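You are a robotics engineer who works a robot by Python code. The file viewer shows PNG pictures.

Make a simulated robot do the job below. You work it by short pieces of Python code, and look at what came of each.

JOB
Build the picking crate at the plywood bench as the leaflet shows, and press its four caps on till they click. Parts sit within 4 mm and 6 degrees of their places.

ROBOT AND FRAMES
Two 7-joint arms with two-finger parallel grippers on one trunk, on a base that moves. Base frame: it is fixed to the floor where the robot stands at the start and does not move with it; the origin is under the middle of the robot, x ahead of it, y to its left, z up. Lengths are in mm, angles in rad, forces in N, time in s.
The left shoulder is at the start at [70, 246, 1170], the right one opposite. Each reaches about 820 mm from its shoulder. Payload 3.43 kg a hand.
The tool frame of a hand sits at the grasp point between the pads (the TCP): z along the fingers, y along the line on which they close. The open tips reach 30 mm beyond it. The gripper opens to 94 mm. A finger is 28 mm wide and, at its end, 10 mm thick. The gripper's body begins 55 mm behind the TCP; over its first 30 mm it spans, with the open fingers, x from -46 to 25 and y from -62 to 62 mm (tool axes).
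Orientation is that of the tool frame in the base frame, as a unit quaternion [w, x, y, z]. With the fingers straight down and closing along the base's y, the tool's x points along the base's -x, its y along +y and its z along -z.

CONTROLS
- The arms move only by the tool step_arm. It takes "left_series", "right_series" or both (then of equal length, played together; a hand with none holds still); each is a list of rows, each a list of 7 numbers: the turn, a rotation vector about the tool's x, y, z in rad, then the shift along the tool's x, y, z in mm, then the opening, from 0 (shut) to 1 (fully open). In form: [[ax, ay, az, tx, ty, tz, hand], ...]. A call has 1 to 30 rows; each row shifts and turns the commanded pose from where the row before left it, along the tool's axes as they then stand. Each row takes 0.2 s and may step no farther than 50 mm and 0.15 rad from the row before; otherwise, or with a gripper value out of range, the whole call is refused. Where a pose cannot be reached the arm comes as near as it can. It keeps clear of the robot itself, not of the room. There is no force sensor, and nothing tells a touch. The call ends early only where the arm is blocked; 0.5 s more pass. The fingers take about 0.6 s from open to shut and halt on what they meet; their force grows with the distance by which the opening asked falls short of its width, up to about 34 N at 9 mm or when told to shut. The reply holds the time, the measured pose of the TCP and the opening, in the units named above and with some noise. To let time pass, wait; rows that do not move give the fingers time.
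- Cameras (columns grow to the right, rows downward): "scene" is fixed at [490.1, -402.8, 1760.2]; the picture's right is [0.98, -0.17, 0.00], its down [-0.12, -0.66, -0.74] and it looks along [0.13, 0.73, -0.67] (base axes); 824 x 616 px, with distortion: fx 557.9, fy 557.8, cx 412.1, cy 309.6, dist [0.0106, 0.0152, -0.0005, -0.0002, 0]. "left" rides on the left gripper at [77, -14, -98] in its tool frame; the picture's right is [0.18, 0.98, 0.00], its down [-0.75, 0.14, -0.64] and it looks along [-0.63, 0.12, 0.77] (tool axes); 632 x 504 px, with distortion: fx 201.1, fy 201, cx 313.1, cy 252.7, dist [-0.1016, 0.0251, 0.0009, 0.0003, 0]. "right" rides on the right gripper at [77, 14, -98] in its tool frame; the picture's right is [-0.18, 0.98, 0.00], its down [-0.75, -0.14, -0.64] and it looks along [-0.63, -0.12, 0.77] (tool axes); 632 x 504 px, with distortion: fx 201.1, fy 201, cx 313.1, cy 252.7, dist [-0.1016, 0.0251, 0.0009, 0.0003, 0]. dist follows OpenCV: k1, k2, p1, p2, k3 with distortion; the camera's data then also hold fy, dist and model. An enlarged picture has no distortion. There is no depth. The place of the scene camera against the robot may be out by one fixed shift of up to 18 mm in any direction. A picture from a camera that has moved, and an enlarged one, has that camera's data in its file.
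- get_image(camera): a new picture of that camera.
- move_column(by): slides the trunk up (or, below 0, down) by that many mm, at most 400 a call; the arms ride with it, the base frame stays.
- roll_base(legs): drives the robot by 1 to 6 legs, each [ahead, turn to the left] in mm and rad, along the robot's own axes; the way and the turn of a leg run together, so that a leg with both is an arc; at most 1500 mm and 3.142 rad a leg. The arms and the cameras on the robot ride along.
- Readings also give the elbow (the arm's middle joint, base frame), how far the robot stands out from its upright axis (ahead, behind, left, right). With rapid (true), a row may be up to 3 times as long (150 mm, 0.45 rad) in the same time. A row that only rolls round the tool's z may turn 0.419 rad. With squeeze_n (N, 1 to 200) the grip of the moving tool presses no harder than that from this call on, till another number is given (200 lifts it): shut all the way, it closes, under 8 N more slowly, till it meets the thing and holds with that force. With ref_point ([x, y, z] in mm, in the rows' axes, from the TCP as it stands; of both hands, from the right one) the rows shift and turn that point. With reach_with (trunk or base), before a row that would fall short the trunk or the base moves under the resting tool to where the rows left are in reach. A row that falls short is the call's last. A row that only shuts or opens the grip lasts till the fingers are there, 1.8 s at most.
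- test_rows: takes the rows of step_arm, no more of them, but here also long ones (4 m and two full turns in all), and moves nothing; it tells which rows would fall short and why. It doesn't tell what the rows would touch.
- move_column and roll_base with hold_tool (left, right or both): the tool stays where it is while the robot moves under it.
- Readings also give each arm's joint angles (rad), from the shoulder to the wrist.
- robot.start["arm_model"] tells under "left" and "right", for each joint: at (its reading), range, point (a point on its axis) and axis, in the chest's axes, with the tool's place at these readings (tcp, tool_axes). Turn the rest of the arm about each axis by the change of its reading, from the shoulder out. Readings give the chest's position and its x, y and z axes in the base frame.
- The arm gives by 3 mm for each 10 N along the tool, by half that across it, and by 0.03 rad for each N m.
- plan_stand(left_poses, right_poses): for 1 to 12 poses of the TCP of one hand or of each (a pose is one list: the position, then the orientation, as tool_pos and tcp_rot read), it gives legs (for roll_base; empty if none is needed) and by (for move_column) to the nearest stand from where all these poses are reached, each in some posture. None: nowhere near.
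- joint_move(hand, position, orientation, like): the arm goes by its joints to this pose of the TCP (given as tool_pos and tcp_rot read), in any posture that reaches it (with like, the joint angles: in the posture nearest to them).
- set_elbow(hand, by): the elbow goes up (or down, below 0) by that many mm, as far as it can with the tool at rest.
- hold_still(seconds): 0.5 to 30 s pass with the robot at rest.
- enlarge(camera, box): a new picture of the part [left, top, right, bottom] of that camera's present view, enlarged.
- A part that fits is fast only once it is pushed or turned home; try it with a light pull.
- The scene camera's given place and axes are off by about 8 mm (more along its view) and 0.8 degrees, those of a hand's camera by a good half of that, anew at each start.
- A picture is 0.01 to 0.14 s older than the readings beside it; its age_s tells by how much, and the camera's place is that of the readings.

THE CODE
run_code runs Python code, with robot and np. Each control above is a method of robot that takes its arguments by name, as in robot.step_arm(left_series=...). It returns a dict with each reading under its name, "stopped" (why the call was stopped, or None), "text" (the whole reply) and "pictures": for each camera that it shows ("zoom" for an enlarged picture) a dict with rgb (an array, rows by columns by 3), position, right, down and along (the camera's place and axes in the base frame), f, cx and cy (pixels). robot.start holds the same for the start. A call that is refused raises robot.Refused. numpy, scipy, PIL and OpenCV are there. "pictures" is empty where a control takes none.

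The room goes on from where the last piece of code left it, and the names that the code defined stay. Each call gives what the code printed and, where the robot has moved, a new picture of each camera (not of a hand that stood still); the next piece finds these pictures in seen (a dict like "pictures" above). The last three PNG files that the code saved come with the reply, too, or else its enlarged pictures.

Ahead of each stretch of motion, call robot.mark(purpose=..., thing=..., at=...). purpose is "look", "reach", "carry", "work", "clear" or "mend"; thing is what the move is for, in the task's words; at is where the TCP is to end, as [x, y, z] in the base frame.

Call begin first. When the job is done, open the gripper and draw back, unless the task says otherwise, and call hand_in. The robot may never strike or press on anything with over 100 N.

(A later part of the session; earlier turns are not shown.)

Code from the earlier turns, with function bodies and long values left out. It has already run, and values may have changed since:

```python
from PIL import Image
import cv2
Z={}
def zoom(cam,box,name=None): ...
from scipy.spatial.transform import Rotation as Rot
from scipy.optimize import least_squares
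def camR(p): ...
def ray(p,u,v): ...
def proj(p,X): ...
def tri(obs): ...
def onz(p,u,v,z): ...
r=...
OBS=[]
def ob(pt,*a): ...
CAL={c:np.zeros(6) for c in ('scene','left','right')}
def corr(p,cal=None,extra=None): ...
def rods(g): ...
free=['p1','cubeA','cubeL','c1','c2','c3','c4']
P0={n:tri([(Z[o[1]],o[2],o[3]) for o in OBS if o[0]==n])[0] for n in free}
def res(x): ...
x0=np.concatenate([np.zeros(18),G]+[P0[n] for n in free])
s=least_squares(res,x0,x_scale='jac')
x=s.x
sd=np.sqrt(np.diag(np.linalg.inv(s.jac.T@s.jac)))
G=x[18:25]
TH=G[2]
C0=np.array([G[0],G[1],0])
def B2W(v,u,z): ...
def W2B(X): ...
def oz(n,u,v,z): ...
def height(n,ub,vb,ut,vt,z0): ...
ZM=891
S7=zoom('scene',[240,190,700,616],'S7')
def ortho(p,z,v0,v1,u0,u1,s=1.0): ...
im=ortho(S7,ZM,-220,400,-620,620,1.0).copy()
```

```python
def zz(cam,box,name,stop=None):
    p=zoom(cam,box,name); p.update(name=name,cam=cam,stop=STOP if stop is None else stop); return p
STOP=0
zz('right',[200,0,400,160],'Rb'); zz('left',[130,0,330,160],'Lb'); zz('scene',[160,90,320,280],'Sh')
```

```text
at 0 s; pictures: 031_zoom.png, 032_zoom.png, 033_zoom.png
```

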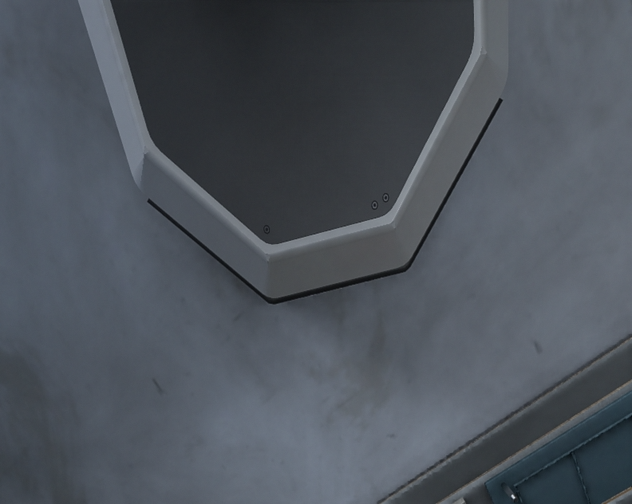

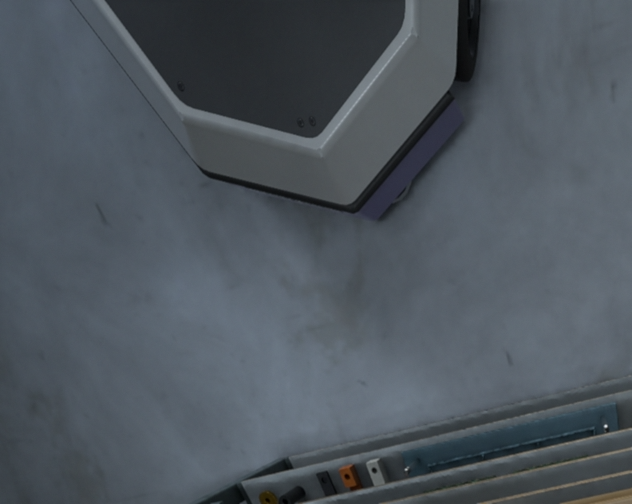

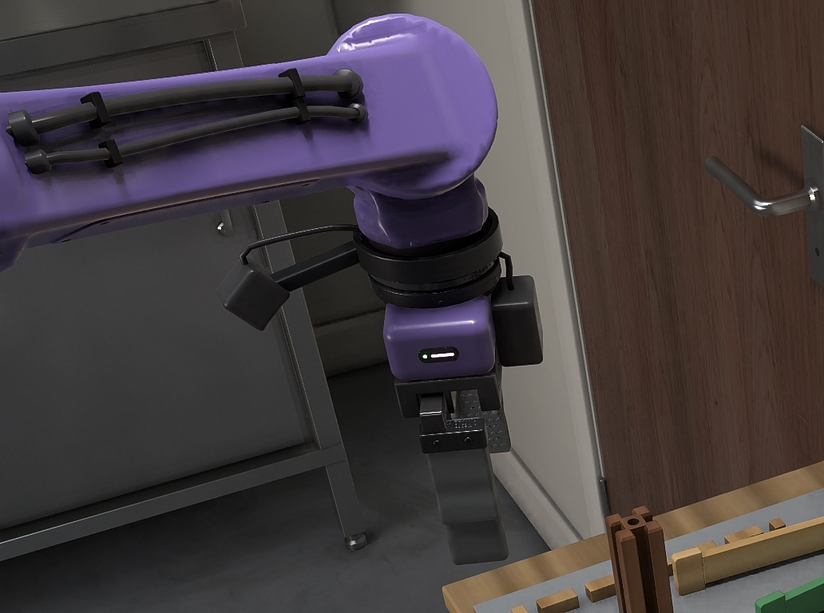

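```python
def T(*a): return tri([(corr(Z[a[i]]),a[i+1],a[i+2]) for i in range(0,len(a),3)])
print(T('Rb',268,253,'Lb',187,115),T('Rb',395,222,'Lb',322,147),T('Rb',273,302,'Lb',205,175),T('Rb',408,270,'Lb',355,210),T('Rb',500,99,'Lb',452,95))
print(oz('Lb',378,221,40),oz('Lb',463,118,40), oz('Lb',470,80,80))
S0=dict(robot.start['pictures']['scene']); S0.update(name='S0',cam='scene',stop=0); Z['S0']=S0
for nm,cam in (('L0','left'),('R0','right')):
    Z[nm]=dict(robot.start['pictures'][cam]); Z[nm].update(name=nm,cam=cam,stop=0)
def onv(n,u,v,vv):
    o,d=ray(corr(Z[n]),u,v); nrm=np.array([np.cos(TH),np.sin(TH),0]); t=(vv-(o-C0)@nrm)/(d@nrm); return W2B(o+t*d)
sb=onv('S7',683,140,305); print('shelf back right top',sb, onv('S7',681,151,305))
print('shelf front right',W2B(oz('S7',597,180,sb[2])), 'front left',W2B(oz('S0',425,183,sb[2])))
print('bench corners',W2B(oz('S7',731,428,ZM-2)),W2B(oz('S7',95,119,ZM-2)),W2B(oz('S7',303,49,ZM-2)))
print('upper shelf', onv('S0',705,27,305))
# bench bottom front from the left camera
print(W2B(oz('Lb',290,460,0)),W2B(oz('Lb',290,460,100)),W2B(oz('Lb',290,460,200)))
```

```text
(array([198.84, -83.33, 236.75]), [2.2, 2.2]) (array([199.1 ,  90.65, 250.79]), [0.1, 0.1]) (array([248.36, -96.23, 187.15]), [2.6, 2.6]) (array([246.89, 108.05, 175.18]), [0.5, 0.5]) (array([108.01, 243.46, 173.69]), [2.3, 2.3])
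[246.76 106.33  40.  ] [107.25 238.95  40.  ] [ 75.38 252.74  80.  ]
shelf back right top [ 305.   -312.38 1207.65] [ 305.   -314.74 1193.75]
shelf front right [ 176.81 -310.28 1207.65] front left [ 173.51  157.57 1207.65]
bench corners [ 307.82 -498.18  889.  ] [-136.35  487.13  889.  ] [291.18 491.39 889.  ]
upper shelf [ 305.   -248.67 1566.66]
[-120.67 -468.76    0.  ] [-130.22 -420.83  100.  ] [-139.76 -372.9   200.  ]
at 0 s; pictures: none, as the robot has not moved
```

```python
zz('right',[490,390,632,504],'Rs'); zz('scene',[505,325,665,480],'Sw'); zz('scene',[570,255,680,337],'Ss')
```

```text
at 0 s; pictures: 034_zoom.png, 035_zoom.png, 036_zoom.png
```

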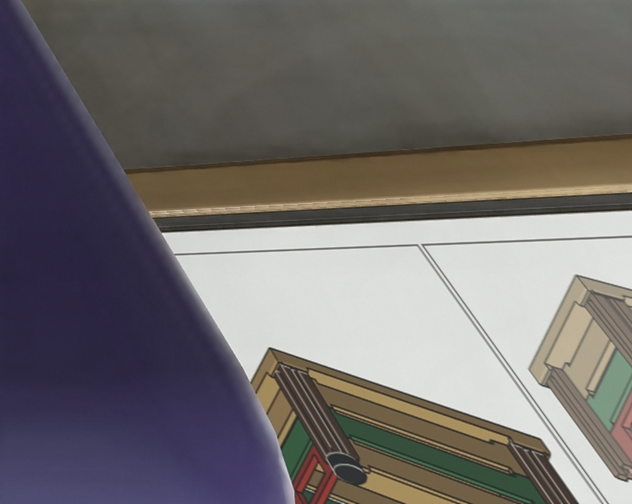

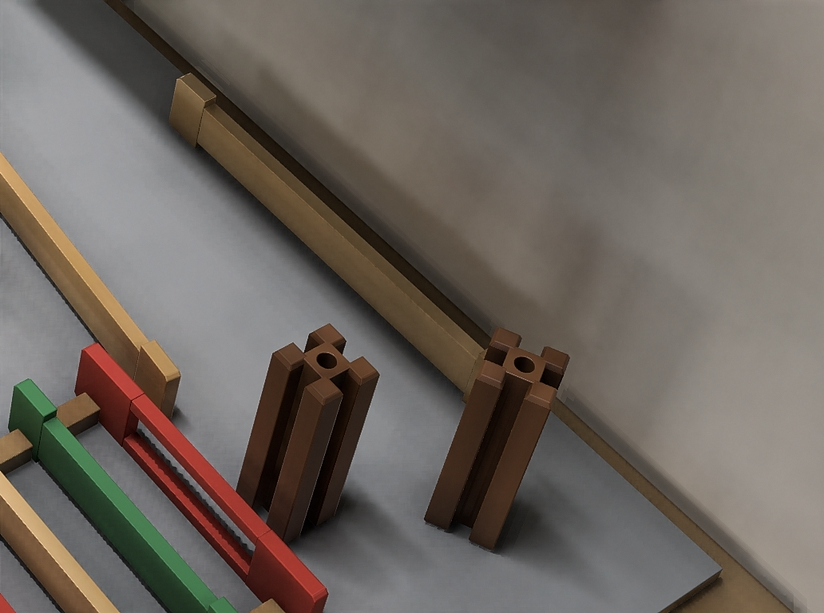

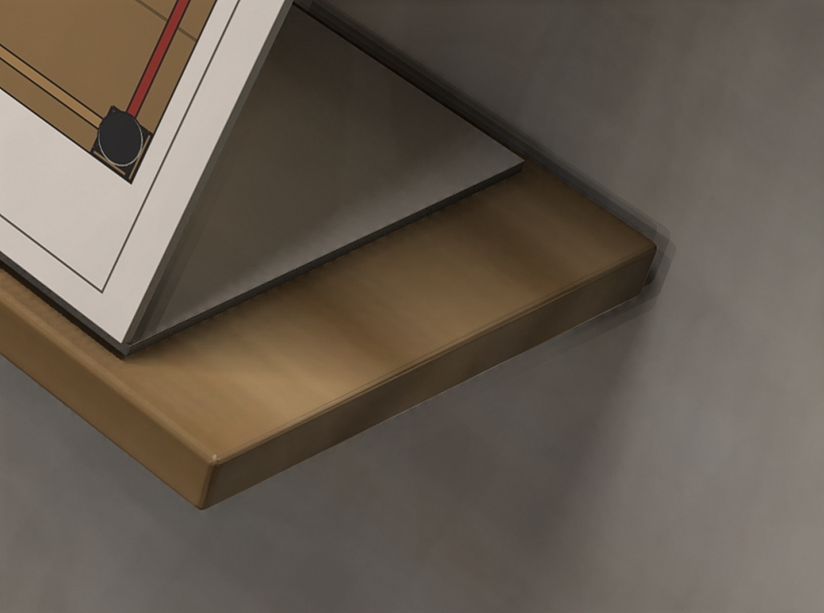

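```python
for vv in (160,175,190,205,220):
    print(vv,'top',onv('Rs',400,202,vv),onv('Ss',214,460,vv),'bot',onv('Rs',400,154,vv),onv('Ss',202,509,vv))
print('L5',W2B(oz('Sw',194,148,ZM)),W2B(oz('Sw',170,121,ZM)),W2B(oz('Sw',465,401,ZM)),[W2B(oz('Sw',*q,ZM+36)) for q in [(177,79),(190,73),(215,97),(203,103)]])
zz('scene',[435,260,545,362],'Sg'); zz('scene',[445,330,555,440],'Sl4'); zz('scene',[480,470,625,570],'Sl6')
```

```text
160 top [ 160.    -72.02 1203.52] [ 160.   -322.76 1221.86] bot [ 160.    -61.3  1190.58] [ 160.   -323.37 1209.52]
175 top [ 175.    -68.4  1202.43] [ 175.   -312.7  1207.05] bot [ 175.    -57.41 1189.16] [ 175.   -313.32 1194.37]
190 top [ 190.    -64.78 1201.34] [ 190.   -302.64 1192.23] bot [ 190.    -53.51 1187.73] [ 190.   -303.27 1179.22]
205 top [ 205.    -61.16 1200.24] [ 205.   -292.58 1177.42] bot [ 205.    -49.62 1186.31] [ 205.   -293.23 1164.07]
220 top [ 220.    -57.54 1199.15] [ 220.   -282.51 1162.61] bot [ 220.    -45.73 1184.88] [ 220.   -283.18 1148.91]
L5 [ 262.74 -126.53  891.  ] [ 264.88 -104.29  891.  ] [ 263.96 -322.35  891.  ] [array([ 261.39, -106.59,  927.  ]), array([ 270.28, -106.73,  927.  ]), array([ 269.7, -127.4,  927. ]), array([ 261.36, -127.47,  927.  ])]
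at 0 s; pictures: 037_zoom.png, 038_zoom.png, 039_zoom.png
```

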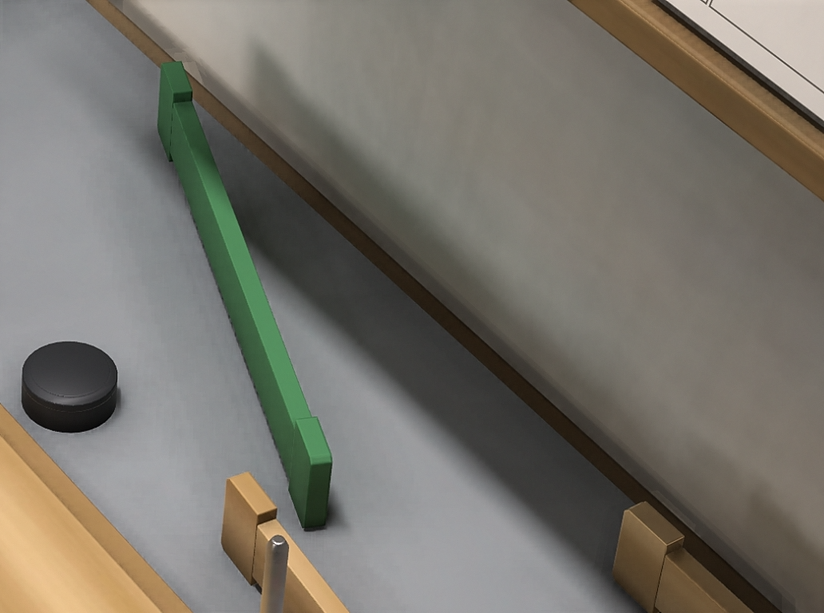

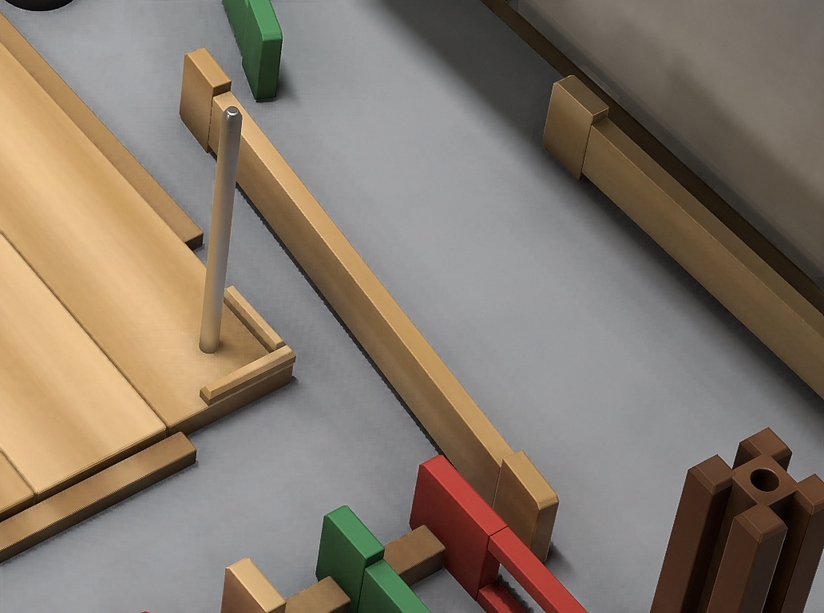

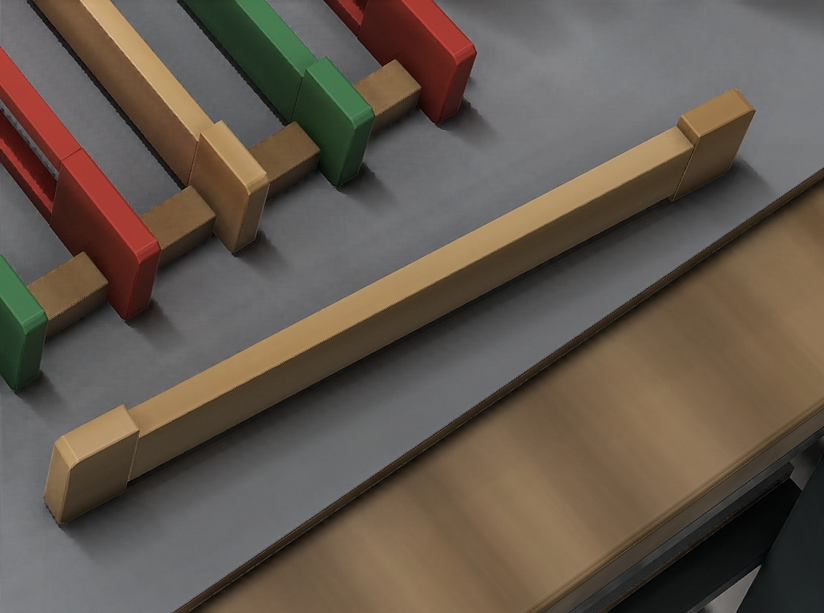

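```python
src=r'''
from scipy.ndimage import map_coordinates, gaussian_filter
DN=['one','a','b','rr','hr','m','tp','Ls','Ll','t','H','e','g','er','pw','pg','pc','ph','hole','cr','ch','kw','kh','kp','kg','ke','ZM']
DI={n:i for i,n in enumerate(DN)}
def dd(D): return type('d',(),dict(zip(DN,D)))
def boxE(x0,x1,y0,y1,z0,z1,bottom=True):
    E=[]
    for z in ([z0,z1] if bottom else [z1]):
        E+=[((x0,y0,z),(x1,y0,z)),((x0,y1,z),(x1,y1,z)),((x0,y0,z),(x0,y1,z)),((x1,y0,z),(x1,y1,z))]
    for x in (x0,x1):
        for y in (y0,y1): E.append(((x,y,z0),(x,y,z1)))
    return E
def circE(cx,cy,z,r,n=24):
    a=np.arange(n)*2*np.pi/n; h=np.pi/n*0.05
    return [((cx+r*np.cos(t-h),cy+r*np.sin(t-h),z),(cx+r*np.cos(t+h),cy+r*np.sin(t+h),z)) for t in a]
def sil(cx,cy,r,z0,z1,ph):
    return [((cx+r*np.cos(p),cy+r*np.sin(p),z0),(cx+r*np.cos(p),cy+r*np.sin(p),z1)) for p in ph]
def model(kind,D,cam=None,D0=None):
    d=dd(D); o=d.one; E=[]; Bx=[]; Cy=[]
    def phs(cx,cy,r):
        if cam is None: return [0,np.pi]
        v=cam[:2]-[cx,cy]; a=np.arctan2(v[1],v[0]); w=np.arccos(min(1,r/np.linalg.norm(v))); return [a+w,a-w]
    d0=dd(D if D0 is None else D0)
    if kind in('long','short','red'):
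        L=(d.Ll if kind=='long' else d.Ls)/2; e=d.er if kind=='red' else d.e; g=0*o if kind=='red' else d.g; t=d.t/2; c=2*o
        for s in(-1,1):
            for y in(-t,t):
                E+=[((s*L,y,c),(s*L,y,d.H-c)),((s*(L-c),y,d.H),(s*(L-e),y,d.H)),((s*(L-c),y,0*o),(s*(L-e),y,0*o))]
                if kind!='red': E+=[((s*(L-e),y,d.H-g),(s*(L-e),y,d.H))]
            E+=[((s*(L-c),-t,d.H),(s*(L-c),t,d.H)),((s*L,-t,d.H-c),(s*L,t,d.H-c)),((s*(L-e),-t,d.H),(s*(L-e),t,d.H))]
            Bx.append((min(s*L,s*(L-e)),max(s*L,s*(L-e)),-t,t,c,d.H-c)); Bx.append((min(s*(L-c),s*(L-e)),max(s*(L-c),s*(L-e)),-t,t,0,d.H))
        for y in(-t,t):
            for z in(g,d.H-g): E.append(((-(L-e),y,z),(L-e,y,z)))
        Bx.append((-(L-e),L-e,-t,t,g,d.H-g))
    elif kind=='post':
        w=d.pw/2; g=d.pg/2; c=d.pc/2; k=2.5*o
        for sx in(-1,1):
            for sy in(-1,1):
                for x,y in((w,w),(w,g),(g,w)): E.append(((sx*x,sy*y,2*o),(sx*x,sy*y,d.ph-k-o)))
                Bx.append((min(sx*g,sx*w),max(sx*g,sx*w),min(sy*g,sy*w),max(sy*g,sy*w),0,d.ph-k))
                E+=[((sx*w,sy*g,0*o),(sx*w,sy*w,0*o)),((sx*g,sy*w,0*o),(sx*w,sy*w,0*o))]
        Bx.append((-c,c,-c,c,0,d.ph)); E+=circE(0*o,0*o,d.ph,d.hole)
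        for s in(-1,1): E+=[((s*c,-4*o,d.ph),(s*c,4*o,d.ph)),((-4*o,s*c,d.ph),(4*o,s*c,d.ph))]
    elif kind=='cap':
        E+=circE(0*o,0*o,d.ch,d.cr,48)+circE(0*o,0*o,0*o,d.cr,48)+sil(0*o,0*o,d.cr,2*o,d.ch-2*o,phs(0,0,d0.cr)); Cy.append((0,0,d.cr,0,d.ch))
    elif kind=='plate':
        X=d.a/2+d.m; Y=d.b/2+d.m
        for sx in(-1,1):
            for sy in(-1,1):
                E+=sil(sx*d.a/2,sy*d.b/2,d.rr,d.tp+10*o,d.tp+d.hr-6*o,phs(sx*d0.a/2,sy*d0.b/2,d0.rr)); Cy.append((sx*d.a/2,sy*d.b/2,d.rr,d.tp,d.tp+d.hr-4))
                E+=circE(sx*d.a/2,sy*d.b/2,d.tp,d.rr,12)
        for k in(-.5,0,.5): E.append(((k*X,-Y+45*o,d.tp),(k*X,Y-45*o,d.tp)))
        Bx.append((-X,X,-Y,Y,0,d.tp))
    elif kind=='comb':
        for i in range(7):
            x0=(i-3.5)*d.kp+d.kg/2; x1=(i-2.5)*d.kp-d.kg/2
            if i==0: x0=x1-d.ke
            if i==6: x1=x0+d.ke
            E+=boxE(x0,x1,-d.kw/2,d.kw/2,0*o,d.kh,False); Bx.append((x0,x1,-d.kw/2,d.kw/2,0,d.kh))
    return np.array(E,float),Bx,Cy
def Rz(a): return Rot.from_rotvec([0,0,a]).as_matrix()
def pose(o,D=None):
    D=DIM if D is None else D
    if 'R' in o: return o['R'],o['p']
    q=o['q']; return Rz(q[2]),np.array([q[0],q[1],D[DI['ZM']]+o.get('dz',0)])
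def occl(P,c,solids):
    hid=np.zeros(len(P),bool)
    for R,p,Bx,Cy in solids:
        Pl=(P-p)@R; cl=(c-p)@R; V=cl-Pl; Ln=np.linalg.norm(V,axis=1); V=V/Ln[:,None]; V=np.where(np.abs(V)<1e-9,1e-9,V)
        for b in Bx:
            lo=np.array(b[0::2])+0.12; hi=np.array(b[1::2])-0.12
            t0=(lo-Pl)/V; t1=(hi-Pl)/V; a=np.minimum(t0,t1).max(1); z=np.maximum(t0,t1).min(1); hid|=(z>np.maximum(a,0))&(a<Ln)
        for cx,cy,r,z0,z1 in Cy:
            r=r-0.12; Q=Pl[:,:2]-[cx,cy]; A=(V[:,:2]**2).sum(1); Bq=(Q*V[:,:2]).sum(1); Cq=(Q*Q).sum(1)-r*r; ds=Bq*Bq-A*Cq; sq=np.sqrt(np.maximum(ds,0))
            u0=(z0+.12-Pl[:,2])/V[:,2]; u1=(z1-.12-Pl[:,2])/V[:,2]
            a=np.maximum((-Bq-sq)/A,np.minimum(u0,u1)); z=np.minimum((-Bq+sq)/A,np.maximum(u0,u1)); hid|=(ds>0)&(z>np.maximum(a,0))&(a<Ln)
    return hid
def handsolid(R,p,w):
    w=w/2
    return (R,p,[(-15,15,w-.3,w+13,-5,31),(-15,15,-w-13,-w+.3,-5,31),(-16,16,w-.3,w+22,-56,-5),(-16,16,-w-22,-w+.3,-56,-5),(-47,27,-64,64,-135,-54),(-50,50,-55,55,-245,-135)],[])
NOISE={}; HANDS={}; WORLD={}
def cpic(p):
    return corr(p,extra=NOISE.get((p['cam'],p['stop'])))
def samples(p,names,objs,step=9):
    q=cpic(p); c=q['position']; H,W=p['rgb'].shape[:2]
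    solids=[pose(o)+model(o['kind'],DIM)[1:] for o in objs.values()]+[handsolid(*h) for h in HANDS.get(p['stop'],{}).values()]
    out={}
    for n in names:
        o=objs[n]; R,t=pose(o); cl=(c-t)@R
        E=model(o['kind'],DIM,cl)[0]
        cz=((E.reshape(-1,3)@R.T+t)-c)@q['along']
        if cz.max()<20: continue
        Lp=np.linalg.norm(E[:,1]-E[:,0],axis=1)*q['f']/np.maximum(cz.reshape(-1,2).mean(1),40)
        k=np.clip((Lp/step).astype(int),1,40); ei=np.repeat(np.arange(len(E)),k); tt=np.concatenate([(np.arange(j)+1)/(j+1) for j in k])
        Pl=E[ei,0]*(1-tt[:,None])+E[ei,1]*tt[:,None]; Tl=E[ei,1]-E[ei,0]; Tl/=np.linalg.norm(Tl,axis=1)[:,None]
        P=Pl@R.T+t; uv=proj(q,P); cc=(P-c)@camR(q)
        ok=(cc[:,2]>20)&(np.hypot(cc[:,0],cc[:,1])<2.6*cc[:,2])&(uv[:,0]>4)&(uv[:,0]<W-5)&(uv[:,1]>4)&(uv[:,1]<H-5)
        if not ok.any(): continue
        ok[ok]=~occl(P[ok],c,solids)
        if not ok.any(): continue
        tg=proj(q,P+0.2*Tl@R.T)-uv; tg/=np.linalg.norm(tg,axis=1)[:,None]+1e-12
        EA=np.stack([model(o['kind'],np.eye(len(DIM))[j],cl,DIM)[0] for j in range(len(DIM))],-1)
        A=EA[ei[ok],0]*(1-tt[ok,None,None])+EA[ei[ok],1]*tt[ok,None,None]
        out[n]=dict(A=A,uv=uv[ok],tg=tg[ok],ei=ei[ok])
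    return out
def search(p,s,Rr,thr=2.0):
    if 'g' not in p: p['g']=gaussian_filter(np.sqrt(p['rgb'].astype(np.float32))*12,(0.8,0.8,0))
    uv,tg=s['uv'],s['tg']; nr=np.stack([-tg[:,1],tg[:,0]],1); k=np.arange(-Rr-1,Rr+1.01,0.5)
    pr=0
    for j in(-2,-1,0,1,2):
        X=uv[:,None]+nr[:,None]*k[None,:,None]+tg[:,None]*j
        pr=pr+np.stack([map_coordinates(p['g'][...,c],[X[...,1],X[...,0]],order=1,mode='nearest') for c in range(3)],-1)/5
    gr=np.linalg.norm(pr[:,2:]-pr[:,:-2],axis=-1); kk=k[1:-1]
    mx=(gr[:,1:-1]>=gr[:,:-2])&(gr[:,1:-1]>gr[:,2:])&(gr[:,1:-1]>thr)
    sc=np.where(mx,np.sqrt(gr[:,1:-1])*np.exp(-0.5*(kk[1:-1]/(0.6*Rr))**2),0); i=sc.argmax(1); r=np.arange(len(i)); ok=sc[r,i]>0
    a,b,c=gr[r,i],gr[r,i+1],gr[r,i+2]; off=kk[i+1]+0.5*0.5*(a-c)/np.minimum(a-2*b+c,-1e-6)
    return dict(A=s['A'][ok],m=(uv+nr*off[:,None])[ok],n=nr[ok],ei=s['ei'][ok])
def overlay(p,objs,names=None,scale=1,col=(0,255,255)):
    im=np.ascontiguousarray(p['rgb']).copy()
    if scale!=1: im=cv2.resize(im,None,fx=scale,fy=scale,interpolation=cv2.INTER_CUBIC)
    for n,s in samples(p,names or list(objs),objs,step=5).items():
        for u,v in (s['uv']+.5)*scale-.5: cv2.circle(im,(int(round(u*8)),int(round(v*8))),5,col,-1,cv2.LINE_AA,3)
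    return im
def save(im,n='o.png'): Image.fromarray(im).save(n)
'''
open('lib1.py','w').write(src); exec(src)
DIM=np.array([1,176,256,3.7,119,23,12,158,238,8.3,36,21,5,40,33,12,17,108,4.6,17.5,15.5,12,12,40,10.5,12,891.])
OBJ={}
def slat(name,kind,a,b):
    c=(a+b)/2; d=b-a; OBJ[name]=dict(kind=kind,q=np.array([c[0],c[1],np.arctan2(d[1],d[0])])); print(name,W2B(c),np.degrees(OBJ[name]['q'][2]-TH),np.linalg.norm(d))
zt=927
slat('L1','long',oz('Sa',575,202,zt),oz('Sd',456,327,zt))
slat('L2','long',oz('Sb',361,12,zt),oz('Sd',587,358,zt))
slat('L3','long',oz('Sg',320,456,zt),oz('Sg',172,63,zt))
slat('L4','long',oz('Sl4',544,498,zt),oz('Sl4',196,51,zt))
slat('L5','long',B2W(267,-340,zt),oz('Sw',184,76,zt))
slat('L6','long',oz('Sl6',69,447,zt),oz('Sl6',742,98,zt))
for i,(k,a,b) in enumerate([('short',(226,497),(47,243)),('short',(296,453),(113,207)),('red',(364,408),(177,173)),('short',(428,367),(239,140)),('short',(492,328),(299,108)),('red',(553,289),(356,77))]):
    slat('S%d'%(i+1),k,oz('S10',*a,zt),oz('S10',*b,zt))
def post(name,im,c,a,b):
    P=oz(im,*c,999); d=oz(im,*b,997)-oz(im,*a,997); OBJ[name]=dict(kind='post',q=np.array([P[0],P[1],np.arctan2(d[1],d[0])])); print(name,W2B(P),np.degrees(OBJ[name]['q'][2]-TH))
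post('P1','Sa',(478,125),(449,171),(545,146)); post('P2','Sd',(253,101),(220,137),(309,126)); post('P3','Sp',(251,196),(244,283),(351,224)); post('P4','Sp',(624,204),(532,232),(672,289))
for i in range(4):
    P=x[25+3*(3+i):28+3*(3+i)]; OBJ['C%d'%(i+1)]=dict(kind='cap',q=np.array([P[0],P[1],0])); print('C',i+1,W2B(P))
OBJ['plate']=dict(kind='plate',q=np.array([G[0],G[1],TH]))
for n,P in (('K1',oz('Sa',215.5,332,903)),('K2',oz('Sb',79.5,426,903)),('K3',oz('S10',41,296,903)),('K4',oz('Sr',182,366,903))):
    b=W2B(P); print(n,b); c=B2W(b[0]+111.3,b[1],0); OBJ[n]=dict(kind='comb',q=np.array([c[0],c[1],TH]))
save(overlay(Z['S10'],OBJ),'a.png'); save(overlay(Z['S8'],OBJ),'b.png'); save(overlay(Z['Sp'],OBJ),'c.png')
```

```text
L1 [136.17 373.32 927.  ] -5.220078082040315 233.10917540245308
L2 [165.28 309.75 927.  ] 6.318930072853665 233.43269188329378
L3 [230.09  80.02 927.  ] 68.32369319975682 233.71543134201542
L4 [ 143.95 -137.92  927.  ] 83.88885763244926 233.6904974905256
L5 [ 266.53 -223.4   927.  ] 90.23195071777856 233.20281444421227
L6 [  52.22 -420.98  927.  ] -5.013394276511389 233.56053478246756
S1 [ -90.04 -300.44  927.  ] 89.57277882360923 155.4005222096539
S2 [ -50.07 -300.16  927.  ] 89.4663124792119 155.66001177038527
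S3 [  -9.7  -299.67  927.  ] 89.81642532209194 154.55132226452403
S4 [  29.99 -299.45  927.  ] 89.63830681105634 154.0535935524143
S5 [  70.01 -299.61  927.  ] 89.73285416119448 154.39052908383258
S6 [ 109.82 -299.22  927.  ] 90.0876088241382 154.28179366678313
P1 [-23.58 343.64 999.  ] -6.263450165816703
P2 [209.12 426.66 999.  ] -18.12410801159727
P3 [ 148.59 -321.56  999.  ] -1.0340547934721669
P4 [ 219.04 -367.51  999.  ] -61.518046305776004
C 1 [-81.92 340.35 906.58]
C 2 [-26.04 254.41 906.69]
C 3 [ 48.52 215.64 906.85]
C 4 [147.74  73.23 906.51]
K1 [-99.75 410.98 903.  ]
K2 [-99.58 190.66 903.  ]
K3 [ -99.97 -234.14  903.  ]
K4 [-100.15 -364.14  903.  ]
at 0 s; pictures: a.png, b.png, c.png
```

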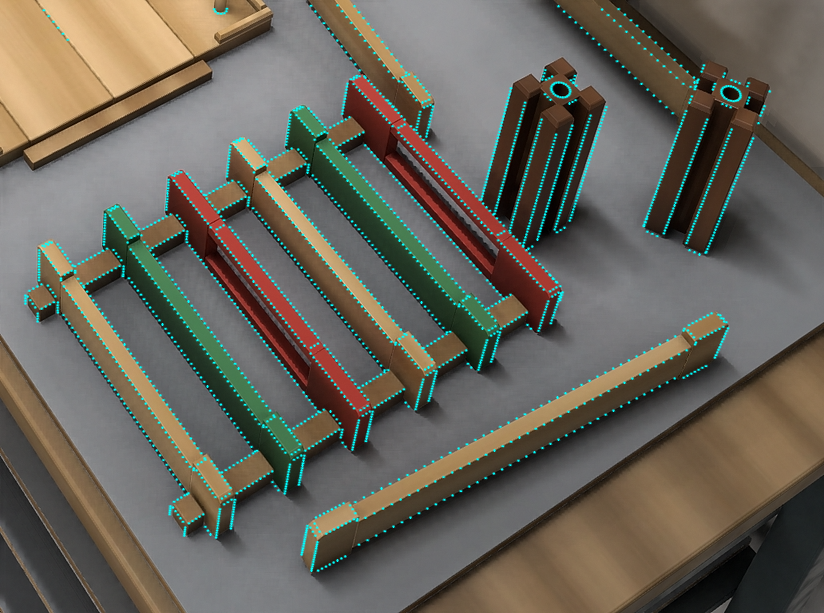

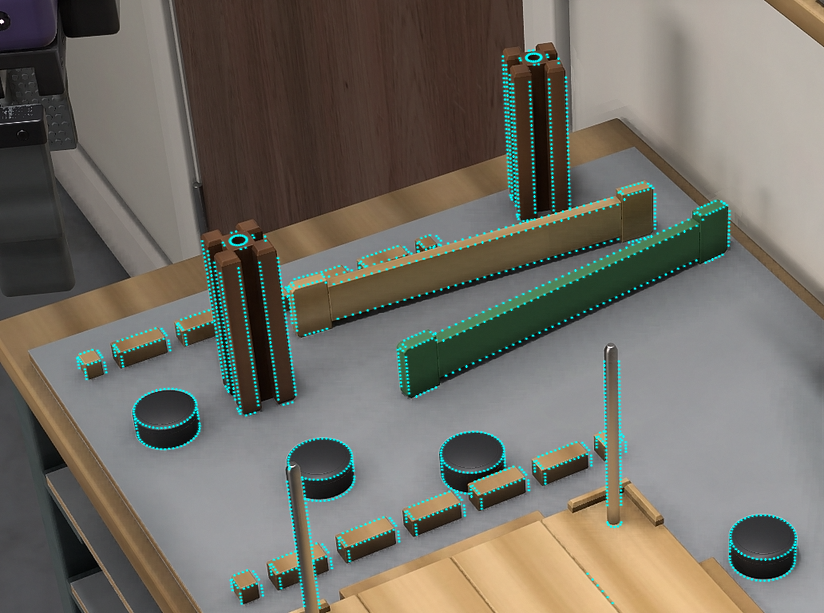

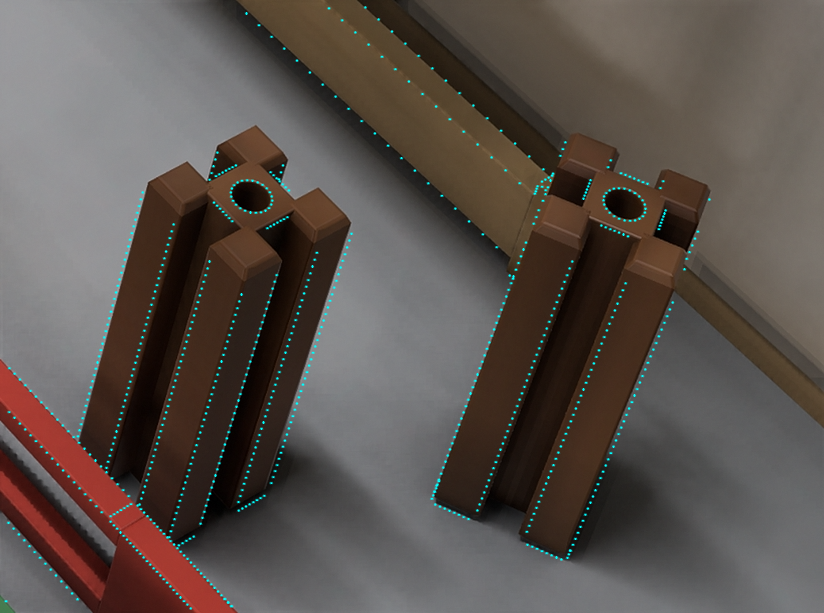

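```python
src2=r'''
def q2R(q): return Rot.from_quat([q[1],q[2],q[3],q[0]]).as_matrix()
def R2q(R):
    q=Rot.from_matrix(R).as_quat(); return [float(q[3]),float(q[0]),float(q[1]),float(q[2])]
MEAS={}
def assoc(pn,Rr,names=None):
    p=Z[pn]; objs={n:OBJ[n] for n in WORLD[p['stop']]}
    use=[n for n in (names or p.get('use') or objs) if n in objs and n not in p.get('skip',())]
    S=samples(p,use,objs); M={}
    for n,s in S.items():
        m=search(p,s,Rr)
        if len(m['m'])>=4: M[n]=m
    MEAS[pn]=M
NS=np.array([.0015]*3+[.5]*3)
def solve(pns,fobj,fdim=(),fcam=(),fnoise=True,it=4,pts=True,sig=0.8,verbose=True,hold=None):
    global DIM
    ix={}; N=0
    def add(k,n):
        nonlocal N; ix[k]=np.arange(N,N+n); N+=n
    for n in fobj: add(('o',n),6 if 'R' in OBJ[n] else 3)
    if fdim: add('d',len(fdim)); di=[DI[k] for k in fdim]
    for c in fcam: add(('c',c),6)
    if fnoise:
        for k in sorted({(Z[n]['cam'],Z[n]['stop']) for n in pns if Z[n]['cam']!='scene'}): add(('n',k),6); NOISE.setdefault(k,np.zeros(6))
    for _ in range(it):
        Hh=np.zeros((N,N)); g=np.zeros(N); st={}
        for pn in pns:
            p=Z[pn]; q=cpic(p); Rc=camR(q); c=q['position']
            for n,m in MEAS[pn].items():
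                o=OBJ[n]; R,t=pose(o); P=(m['A']@DIM)@R.T+t; u0=proj(q,P); r=((u0-m['m'])*m['n']).sum(1)
                JP=np.stack([((proj(q,P+e*.01)-u0)*m['n']).sum(1)/.01 for e in np.eye(3)],1)
                cols=[];Js=[]
                if ('o',n) in ix:
                    Jr=np.cross(P-t,JP); cols.append(ix[('o',n)]); Js.append(np.c_[Jr,JP] if 'R' in o else np.c_[JP[:,:2],Jr[:,2]])
                if fdim:
                    Jd=np.einsum('ni,nid->nd',JP@R,m['A'])
                    if 'R' not in o: Jd[:,DI['ZM']]+=JP[:,2]
                    cols.append(ix['d']); Js.append(Jd[:,di])
                Jc=np.c_[-np.cross(P-c,JP)@Rc,-JP@Rc]
                for k in (('c',p['cam']),('n',(p['cam'],p['stop']))):
                    if k in ix: cols.append(ix[k]); Js.append(Jc)
                st.setdefault(n,[]).append(r)
                if not cols: continue
                cnt=np.bincount(m['ei'])[m['ei']]
                w=1/sig**2/(1+(r/(1.5*sig))**2)**1.5/np.sqrt(cnt)*p.get('w',1)
                cols=np.concatenate(cols); J=np.hstack(Js); Hh[np.ix_(cols,cols)]+=J.T@(J*w[:,None]); g[cols]+=J.T@(w*r)
        def prior(i,val,sd): Hh[i,i]+=1/sd**2; g[i]+=val/sd**2
        for k,i in ix.items():
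            if k=='d': prior(i,DIM[di]-DIM0[di],np.array([20. if n=='ZM' else 3. for n in fdim]))
            elif k[0]=='c': prior(i,CAL[k[1]],np.array([.009]*3+[10.]*3) if k[1]=='scene' else np.array([.005]*3+[3.]*3))
            elif k[0]=='n': prior(i,NOISE[k[1]],NS)
            elif 'R' in OBJ[k[1]]:
                o=OBJ[k[1]]
                if 'R0' in o:
                    e=np.r_[Rot.from_matrix(o['R']@o['R0'].T).as_rotvec(),o['p']-o['p0']]; Bm=np.kron(np.eye(2),o.get('Rs',o['R0'])); Wm=Bm@np.diag(1/np.array(o['sd'])**2)@Bm.T
                    Hh[np.ix_(i,i)]+=Wm; g[i]+=Wm@e
                else: prior(i,0,np.array([.05]*3+[5.]*3))
            else: prior(i,0,np.array([5,5,.001 if OBJ[k[1]]['kind']=='cap' else .1]))
        dx=-np.linalg.solve(Hh,g)
        for k,i in ix.items():
            if k=='d': DIM[di]+=dx[i]
            elif k[0]=='c': CAL[k[1]]=CAL[k[1]]+dx[i]
            elif k[0]=='n': NOISE[k[1]]=NOISE[k[1]]+dx[i]
            elif 'R' in OBJ[k[1]]: o=OBJ[k[1]]; o['R']=Rot.from_rotvec(dx[i[:3]]).as_matrix()@o['R']; o['p']=o['p']+dx[i[3:]]
            else: OBJ[k[1]]['q']=OBJ[k[1]]['q']+dx[i]
    sd=np.sqrt(np.diag(np.linalg.inv(Hh))); SD={k:sd[i] for k,i in ix.items()}
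    if verbose:
        print('median px',{n:(sum(map(len,v)),round(float(np.median(np.abs(np.concatenate(v)))),2)) for n,v in st.items() if verbose>1 or n in fobj})
    return SD
def showcal(SD=None):
    for c in CAL: print(c,np.degrees(CAL[c][:3]),CAL[c][3:],'' if not SD or ('c',c) not in SD else ('+-',np.degrees(SD[('c',c)][:3]),SD[('c',c)][3:]))
def showobj(names):
    for n in names:
        R,t=pose(OBJ[n]); print(n,W2B(t),np.degrees(Rot.from_matrix(Rz(-TH)@R).as_euler('xyz')))
'''
open('lib2.py','w').write(src2); exec(src2)
DIM0=DIM.copy()
WORLD[0]=list(OBJ)
st=robot.start
HANDS[0]={h:(q2R(st[h+'_tcp_rot']),np.array(st[h+'_tool_pos']),st[h+'_gripper_width']) for h in('left','right')}
zz('scene',[400,410,510,492],'Se'); zz('scene',[470,400,580,482],'Sf'); zz('scene',[560,465,670,547],'Si')
zz('right',[545,135,632,205],'R1'); zz('right',[520,220,632,310],'R2'); zz('right',[425,170,545,266],'R3'); zz('left',[95,195,200,280],'L4')
PN=['Sa','Sb','Sc','Sd','Sp','Sr','Sg','Sl4','Sl6','Sw','Se','Sf','L1','L2','L3','L0b','R1','R2','L4']
for Rr,sg in((8,2.5),(6,1.5),(4,1.0),(3,.8)):
    for pn in PN: assoc(pn,Rr)
    SD=solve(PN,list(OBJ),[n for n in DN if n not in('one','hr','m')],('scene','left','right'),sig=sg,verbose=Rr==3)
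print(dict(zip(DN,np.round(DIM,2).tolist()))); showcal(SD); showobj(OBJ)
save(overlay(Z['Sp'],OBJ),'a.png'); save(overlay(Z['L2'],OBJ),'b.png'); save(overlay(Z['Sr'],OBJ),'c.png')
```

```text
median px {'L1': (214, 0.14), 'L2': (239, 0.12), 'P1': (667, 0.22), 'C1': (158, 0.22), 'C2': (345, 0.21), 'plate': (937, 0.21), 'K1': (257, 0.31), 'K2': (740, 0.37), 'C3': (285, 0.22), 'S2': (399, 0.24), 'S3': (466, 0.38), 'K3': (332, 0.19), 'L3': (427, 0.27), 'P2': (265, 0.23), 'L5': (358, 0.26), 'S6': (599, 0.29), 'P3': (1025, 0.29), 'P4': (374, 0.25), 'L6': (404, 0.36), 'S1': (367, 0.2), 'S4': (508, 0.25), 'K4': (304, 0.2), 'L4': (433, 0.21), 'C4': (287, 0.25), 'S5': (499, 0.21)}
{'one': 1.0, 'a': 177.06, 'b': 257.73, 'rr': 3.45, 'hr': 119.0, 'm': 23.0, 'tp': 12.08, 'Ls': 158.62, 'Ll': 239.37, 't': 8.0, 'H': 35.95, 'e': 22.05, 'g': 5.22, 'er': 36.36, 'pw': 32.15, 'pg': 9.38, 'pc': 15.99, 'ph': 109.14, 'hole': 4.22, 'cr': 17.88, 'ch': 14.01, 'kw': 11.72, 'kh': 11.69, 'kp': 40.25, 'kg': 10.52, 'ke': 9.66, 'ZM': 888.61}
scene [ 0.5   0.18 -0.19] [ 4.54  2.06 -4.26] ('+-', array([0.02, 0.09, 0.08]), array([1.83, 1.75, 2.5 ]))
left [0.4  0.13 0.06] [-0.26  0.97  4.74] ('+-', array([0.08, 0.11, 0.12]), array([1.2 , 1.63, 1.8 ]))
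right [-0.04 -0.   -0.31] [-1.01 -1.74 -5.34] ('+-', array([0.08, 0.11, 0.12]), array([1.42, 1.75, 1.83]))
L1 [137.49 373.5  888.61] [ 0.    0.   -4.44]
L2 [166.66 309.94 888.61] [0.   0.   6.42]
L3 [232.72  79.63 888.61] [ 0.   0.  68.4]
L4 [ 146.46 -139.72  888.61] [ 0.    0.   84.07]
L5 [ 269.81 -226.29  888.61] [ 0.    0.   89.98]
L6 [  53.69 -424.79  888.61] [ 0.    0.   -4.94]
S1 [ -89.26 -302.2   888.61] [ 0.    0.   89.99]
S2 [ -48.97 -302.09  888.61] [ 0.    0.   89.99]
S3 [  -8.78 -302.15  888.61] [ 0.    0.   89.99]
S4 [  31.44 -302.23  888.61] [ 0.    0.   90.03]
S5 [  71.74 -302.16  888.61] [ 0.    0.   90.02]
S6 [ 111.94 -302.18  888.61] [ 0.    0.   90.04]
P1 [-23.27 343.   888.61] [ 0.   0.  -2.7]
P2 [210.37 425.72 888.61] [  0.     0.   -16.62]
P3 [ 150.18 -324.65  888.61] [ 0.    0.   -1.38]
P4 [ 221.2  -370.81  888.61] [  0.     0.   -62.05]
C1 [-81.52 341.04 888.61] [  0.     0.   -21.81]
C2 [-24.75 255.96 888.61] [  0.     0.   -21.81]
C3 [ 49.96 216.63 888.61] [  0.     0.   -21.81]
C4 [150.52  73.34 888.61] [  0.     0.   -21.81]
plate [  1.32  -0.43 888.61] [ 0.    0.   -0.02]
K1 [ 11.43 412.4  888.61] [ 0.    0.   -0.01]
K2 [ 11.34 190.8  888.61] [ 0.    0.   -0.04]
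K3 [  11.28 -236.86  888.61] [0.   0.   0.01]
K4 [  11.32 -367.68  888.61] [0.   0.   0.01]
at 0 s; pictures: a.png, b.png, c.png
```

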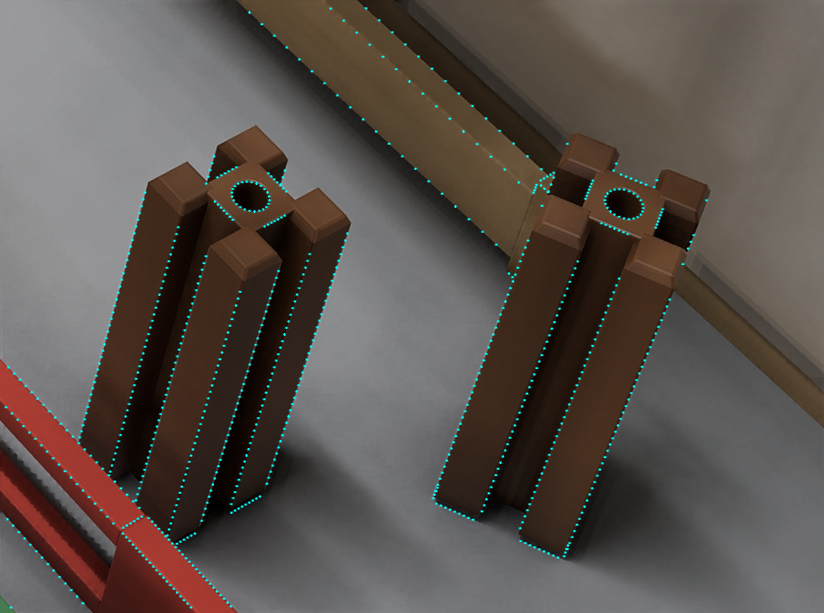

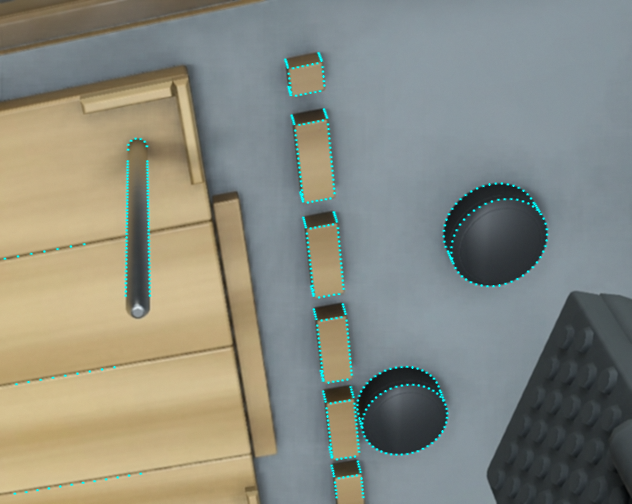

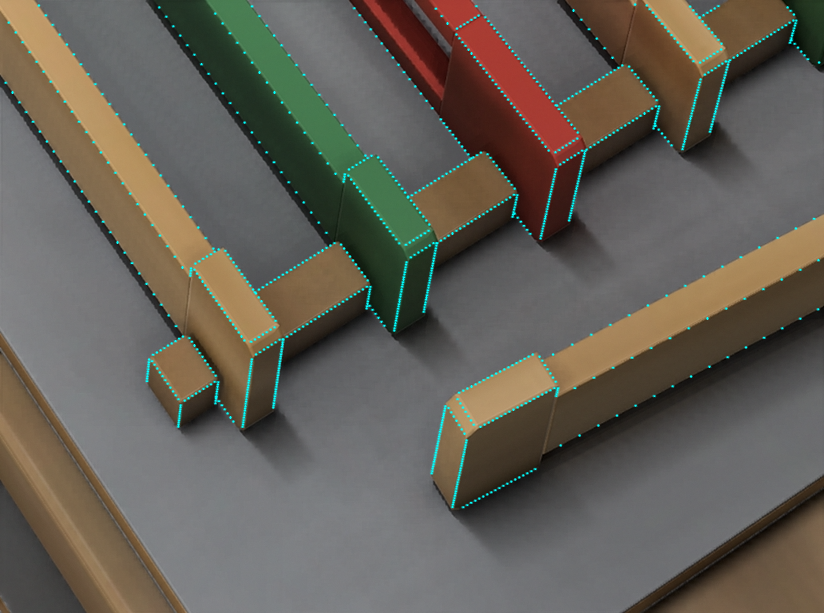

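```python
src3=r'''
AM=robot.start['arm_model']
def fk(h,q):
    m=AM[h]; R=np.eye(3); t=np.zeros(3); pts=[]; axs=[]
    for i in range(7):
        a=np.array(m['axis'][i]); a=a/np.linalg.norm(a); p=np.array(m['point'][i]); pts.append(R@p+t); axs.append(R@a)
        Ri=Rot.from_rotvec(a*(q[i]-m['at'][i])).as_matrix(); t=R@(p-Ri@p)+t; R=R@Ri
    U,_,Vt=np.linalg.svd(np.array(m['tool_axes']).T)
    return R@U@Vt,R@np.array(m['tcp'])+t,np.array(pts),np.array(axs)
def ik(h,Rt,pt,q0,ch,n=60,ez=None):
    Rc,pc=ch; Rt=Rc.T@Rt; pt=Rc.T@(pt-pc); q=np.array(q0,float); rg=np.array(AM[h]['range'])
    for _ in range(n):
        R,p,P,A=fk(h,q); e=np.r_[(pt-p)/300,Rot.from_matrix(Rt@R.T).as_rotvec()]; J=np.r_[np.cross(A,p-P).T/300,A.T]
        if ez is None and np.abs(e).max()<1e-4: break
        if ez is not None:
            Je=np.r_[np.cross(A[:3],P[3]-P[:3])[:,2],np.zeros(4)]/300; J=np.r_[J,.05*Je[None]]; e=np.r_[e,.05*(ez-pc[2]-P[3][2])/300]
        dq=J.T@np.linalg.solve(J@J.T+1e-4*np.eye(len(e)),e); dq*=min(1,.3/(np.abs(dq).max()+1e-9)); q=np.clip(q+dq,rg[:,0],rg[:,1])
    R,p,P,A=fk(h,q); return q,float(np.linalg.norm(pt-p)+200*np.linalg.norm(Rot.from_matrix(Rt@R.T).as_rotvec())),P@Rc.T+pc
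def TR(yaw,pitch=0,roll=0):
    """yaw: bench angle (deg) of the tool's +x (camera side); pitch about tool y, roll about tool x"""
    a=TH+np.radians(yaw); x=np.array([np.cos(a),np.sin(a),0]); z=np.array([0,0,-1.]); R=np.array([x,np.cross(z,x),z]).T
    return R@Rot.from_rotvec([np.radians(roll),0,0]).as_matrix()@Rot.from_rotvec([0,np.radians(pitch),0]).as_matrix()
'''
open('lib3.py','w').write(src3); exec(src3)
ch0=(np.array(st['chest axes']).T,np.array(st['chest position']))
for h in('left','right'):
    R,p,P,A=fk(h,st[h+'_joint angles']); print(h,p+ch0[1],st[h+'_tool_pos']); print(P+ch0[1]); print(np.linalg.norm(P[3]-P[1]),np.linalg.norm(P[5]-P[3]))
def circ(p,X,r,im):
    q=cpic(p); uv=proj(q,X)[0]; d=(X-q['position'])@q['along']
    for rr in r: cv2.circle(im,tuple(int(a) for a in uv),int(rr*q['f']/d),(0,255,0),1)
    cv2.circle(im,tuple(int(a) for a in uv),3,(0,255,0),-1)
im=Z['Sh']['rgb'].copy(); Pl=fk('left',st['left_joint angles'])[2]+ch0[1]; circ(Z['Sh'],Pl[5],(40,50,60),im); save(im,'a.png')
zz('scene',[110,320,300,550],'Sh2'); im=Z['Sh2']['rgb'].copy(); Pl=fk('right',st['right_joint angles'])[2]+ch0[1]; circ(Z['Sh2'],Pl[5],(40,50,60),im); save(im,'b.png')
```

```text
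left [ 379.86  446.94 1214.94] [380.8, 448.3, 1215.1]
[[  69.1   177.4  1169.7 ]
 [  69.1   246.6  1169.7 ]
 [  84.51  230.8  1253.72]
 [ 142.33  213.93 1449.53]
 [ 224.92  287.95 1454.24]
 [ 379.68  447.22 1404.94]
 [ 379.71  447.14 1349.94]]
291.0932496218597 335.78287566998983
right [ 357.74    5.82 1145.44] [358.9, 4.8, 1146.1]
[[  69.1  -176.8  1169.7 ]
 [  69.1  -246.   1169.7 ]
 [ 136.33 -278.09 1214.26]
 [ 303.3  -325.67 1323.07]
 [ 337.72 -221.12 1337.81]
 [ 357.96    5.46 1335.44]
 [ 357.85    5.51 1280.44]]
291.0621071883894 335.8433717294857
at 0 s; pictures: a.png, b.png
```

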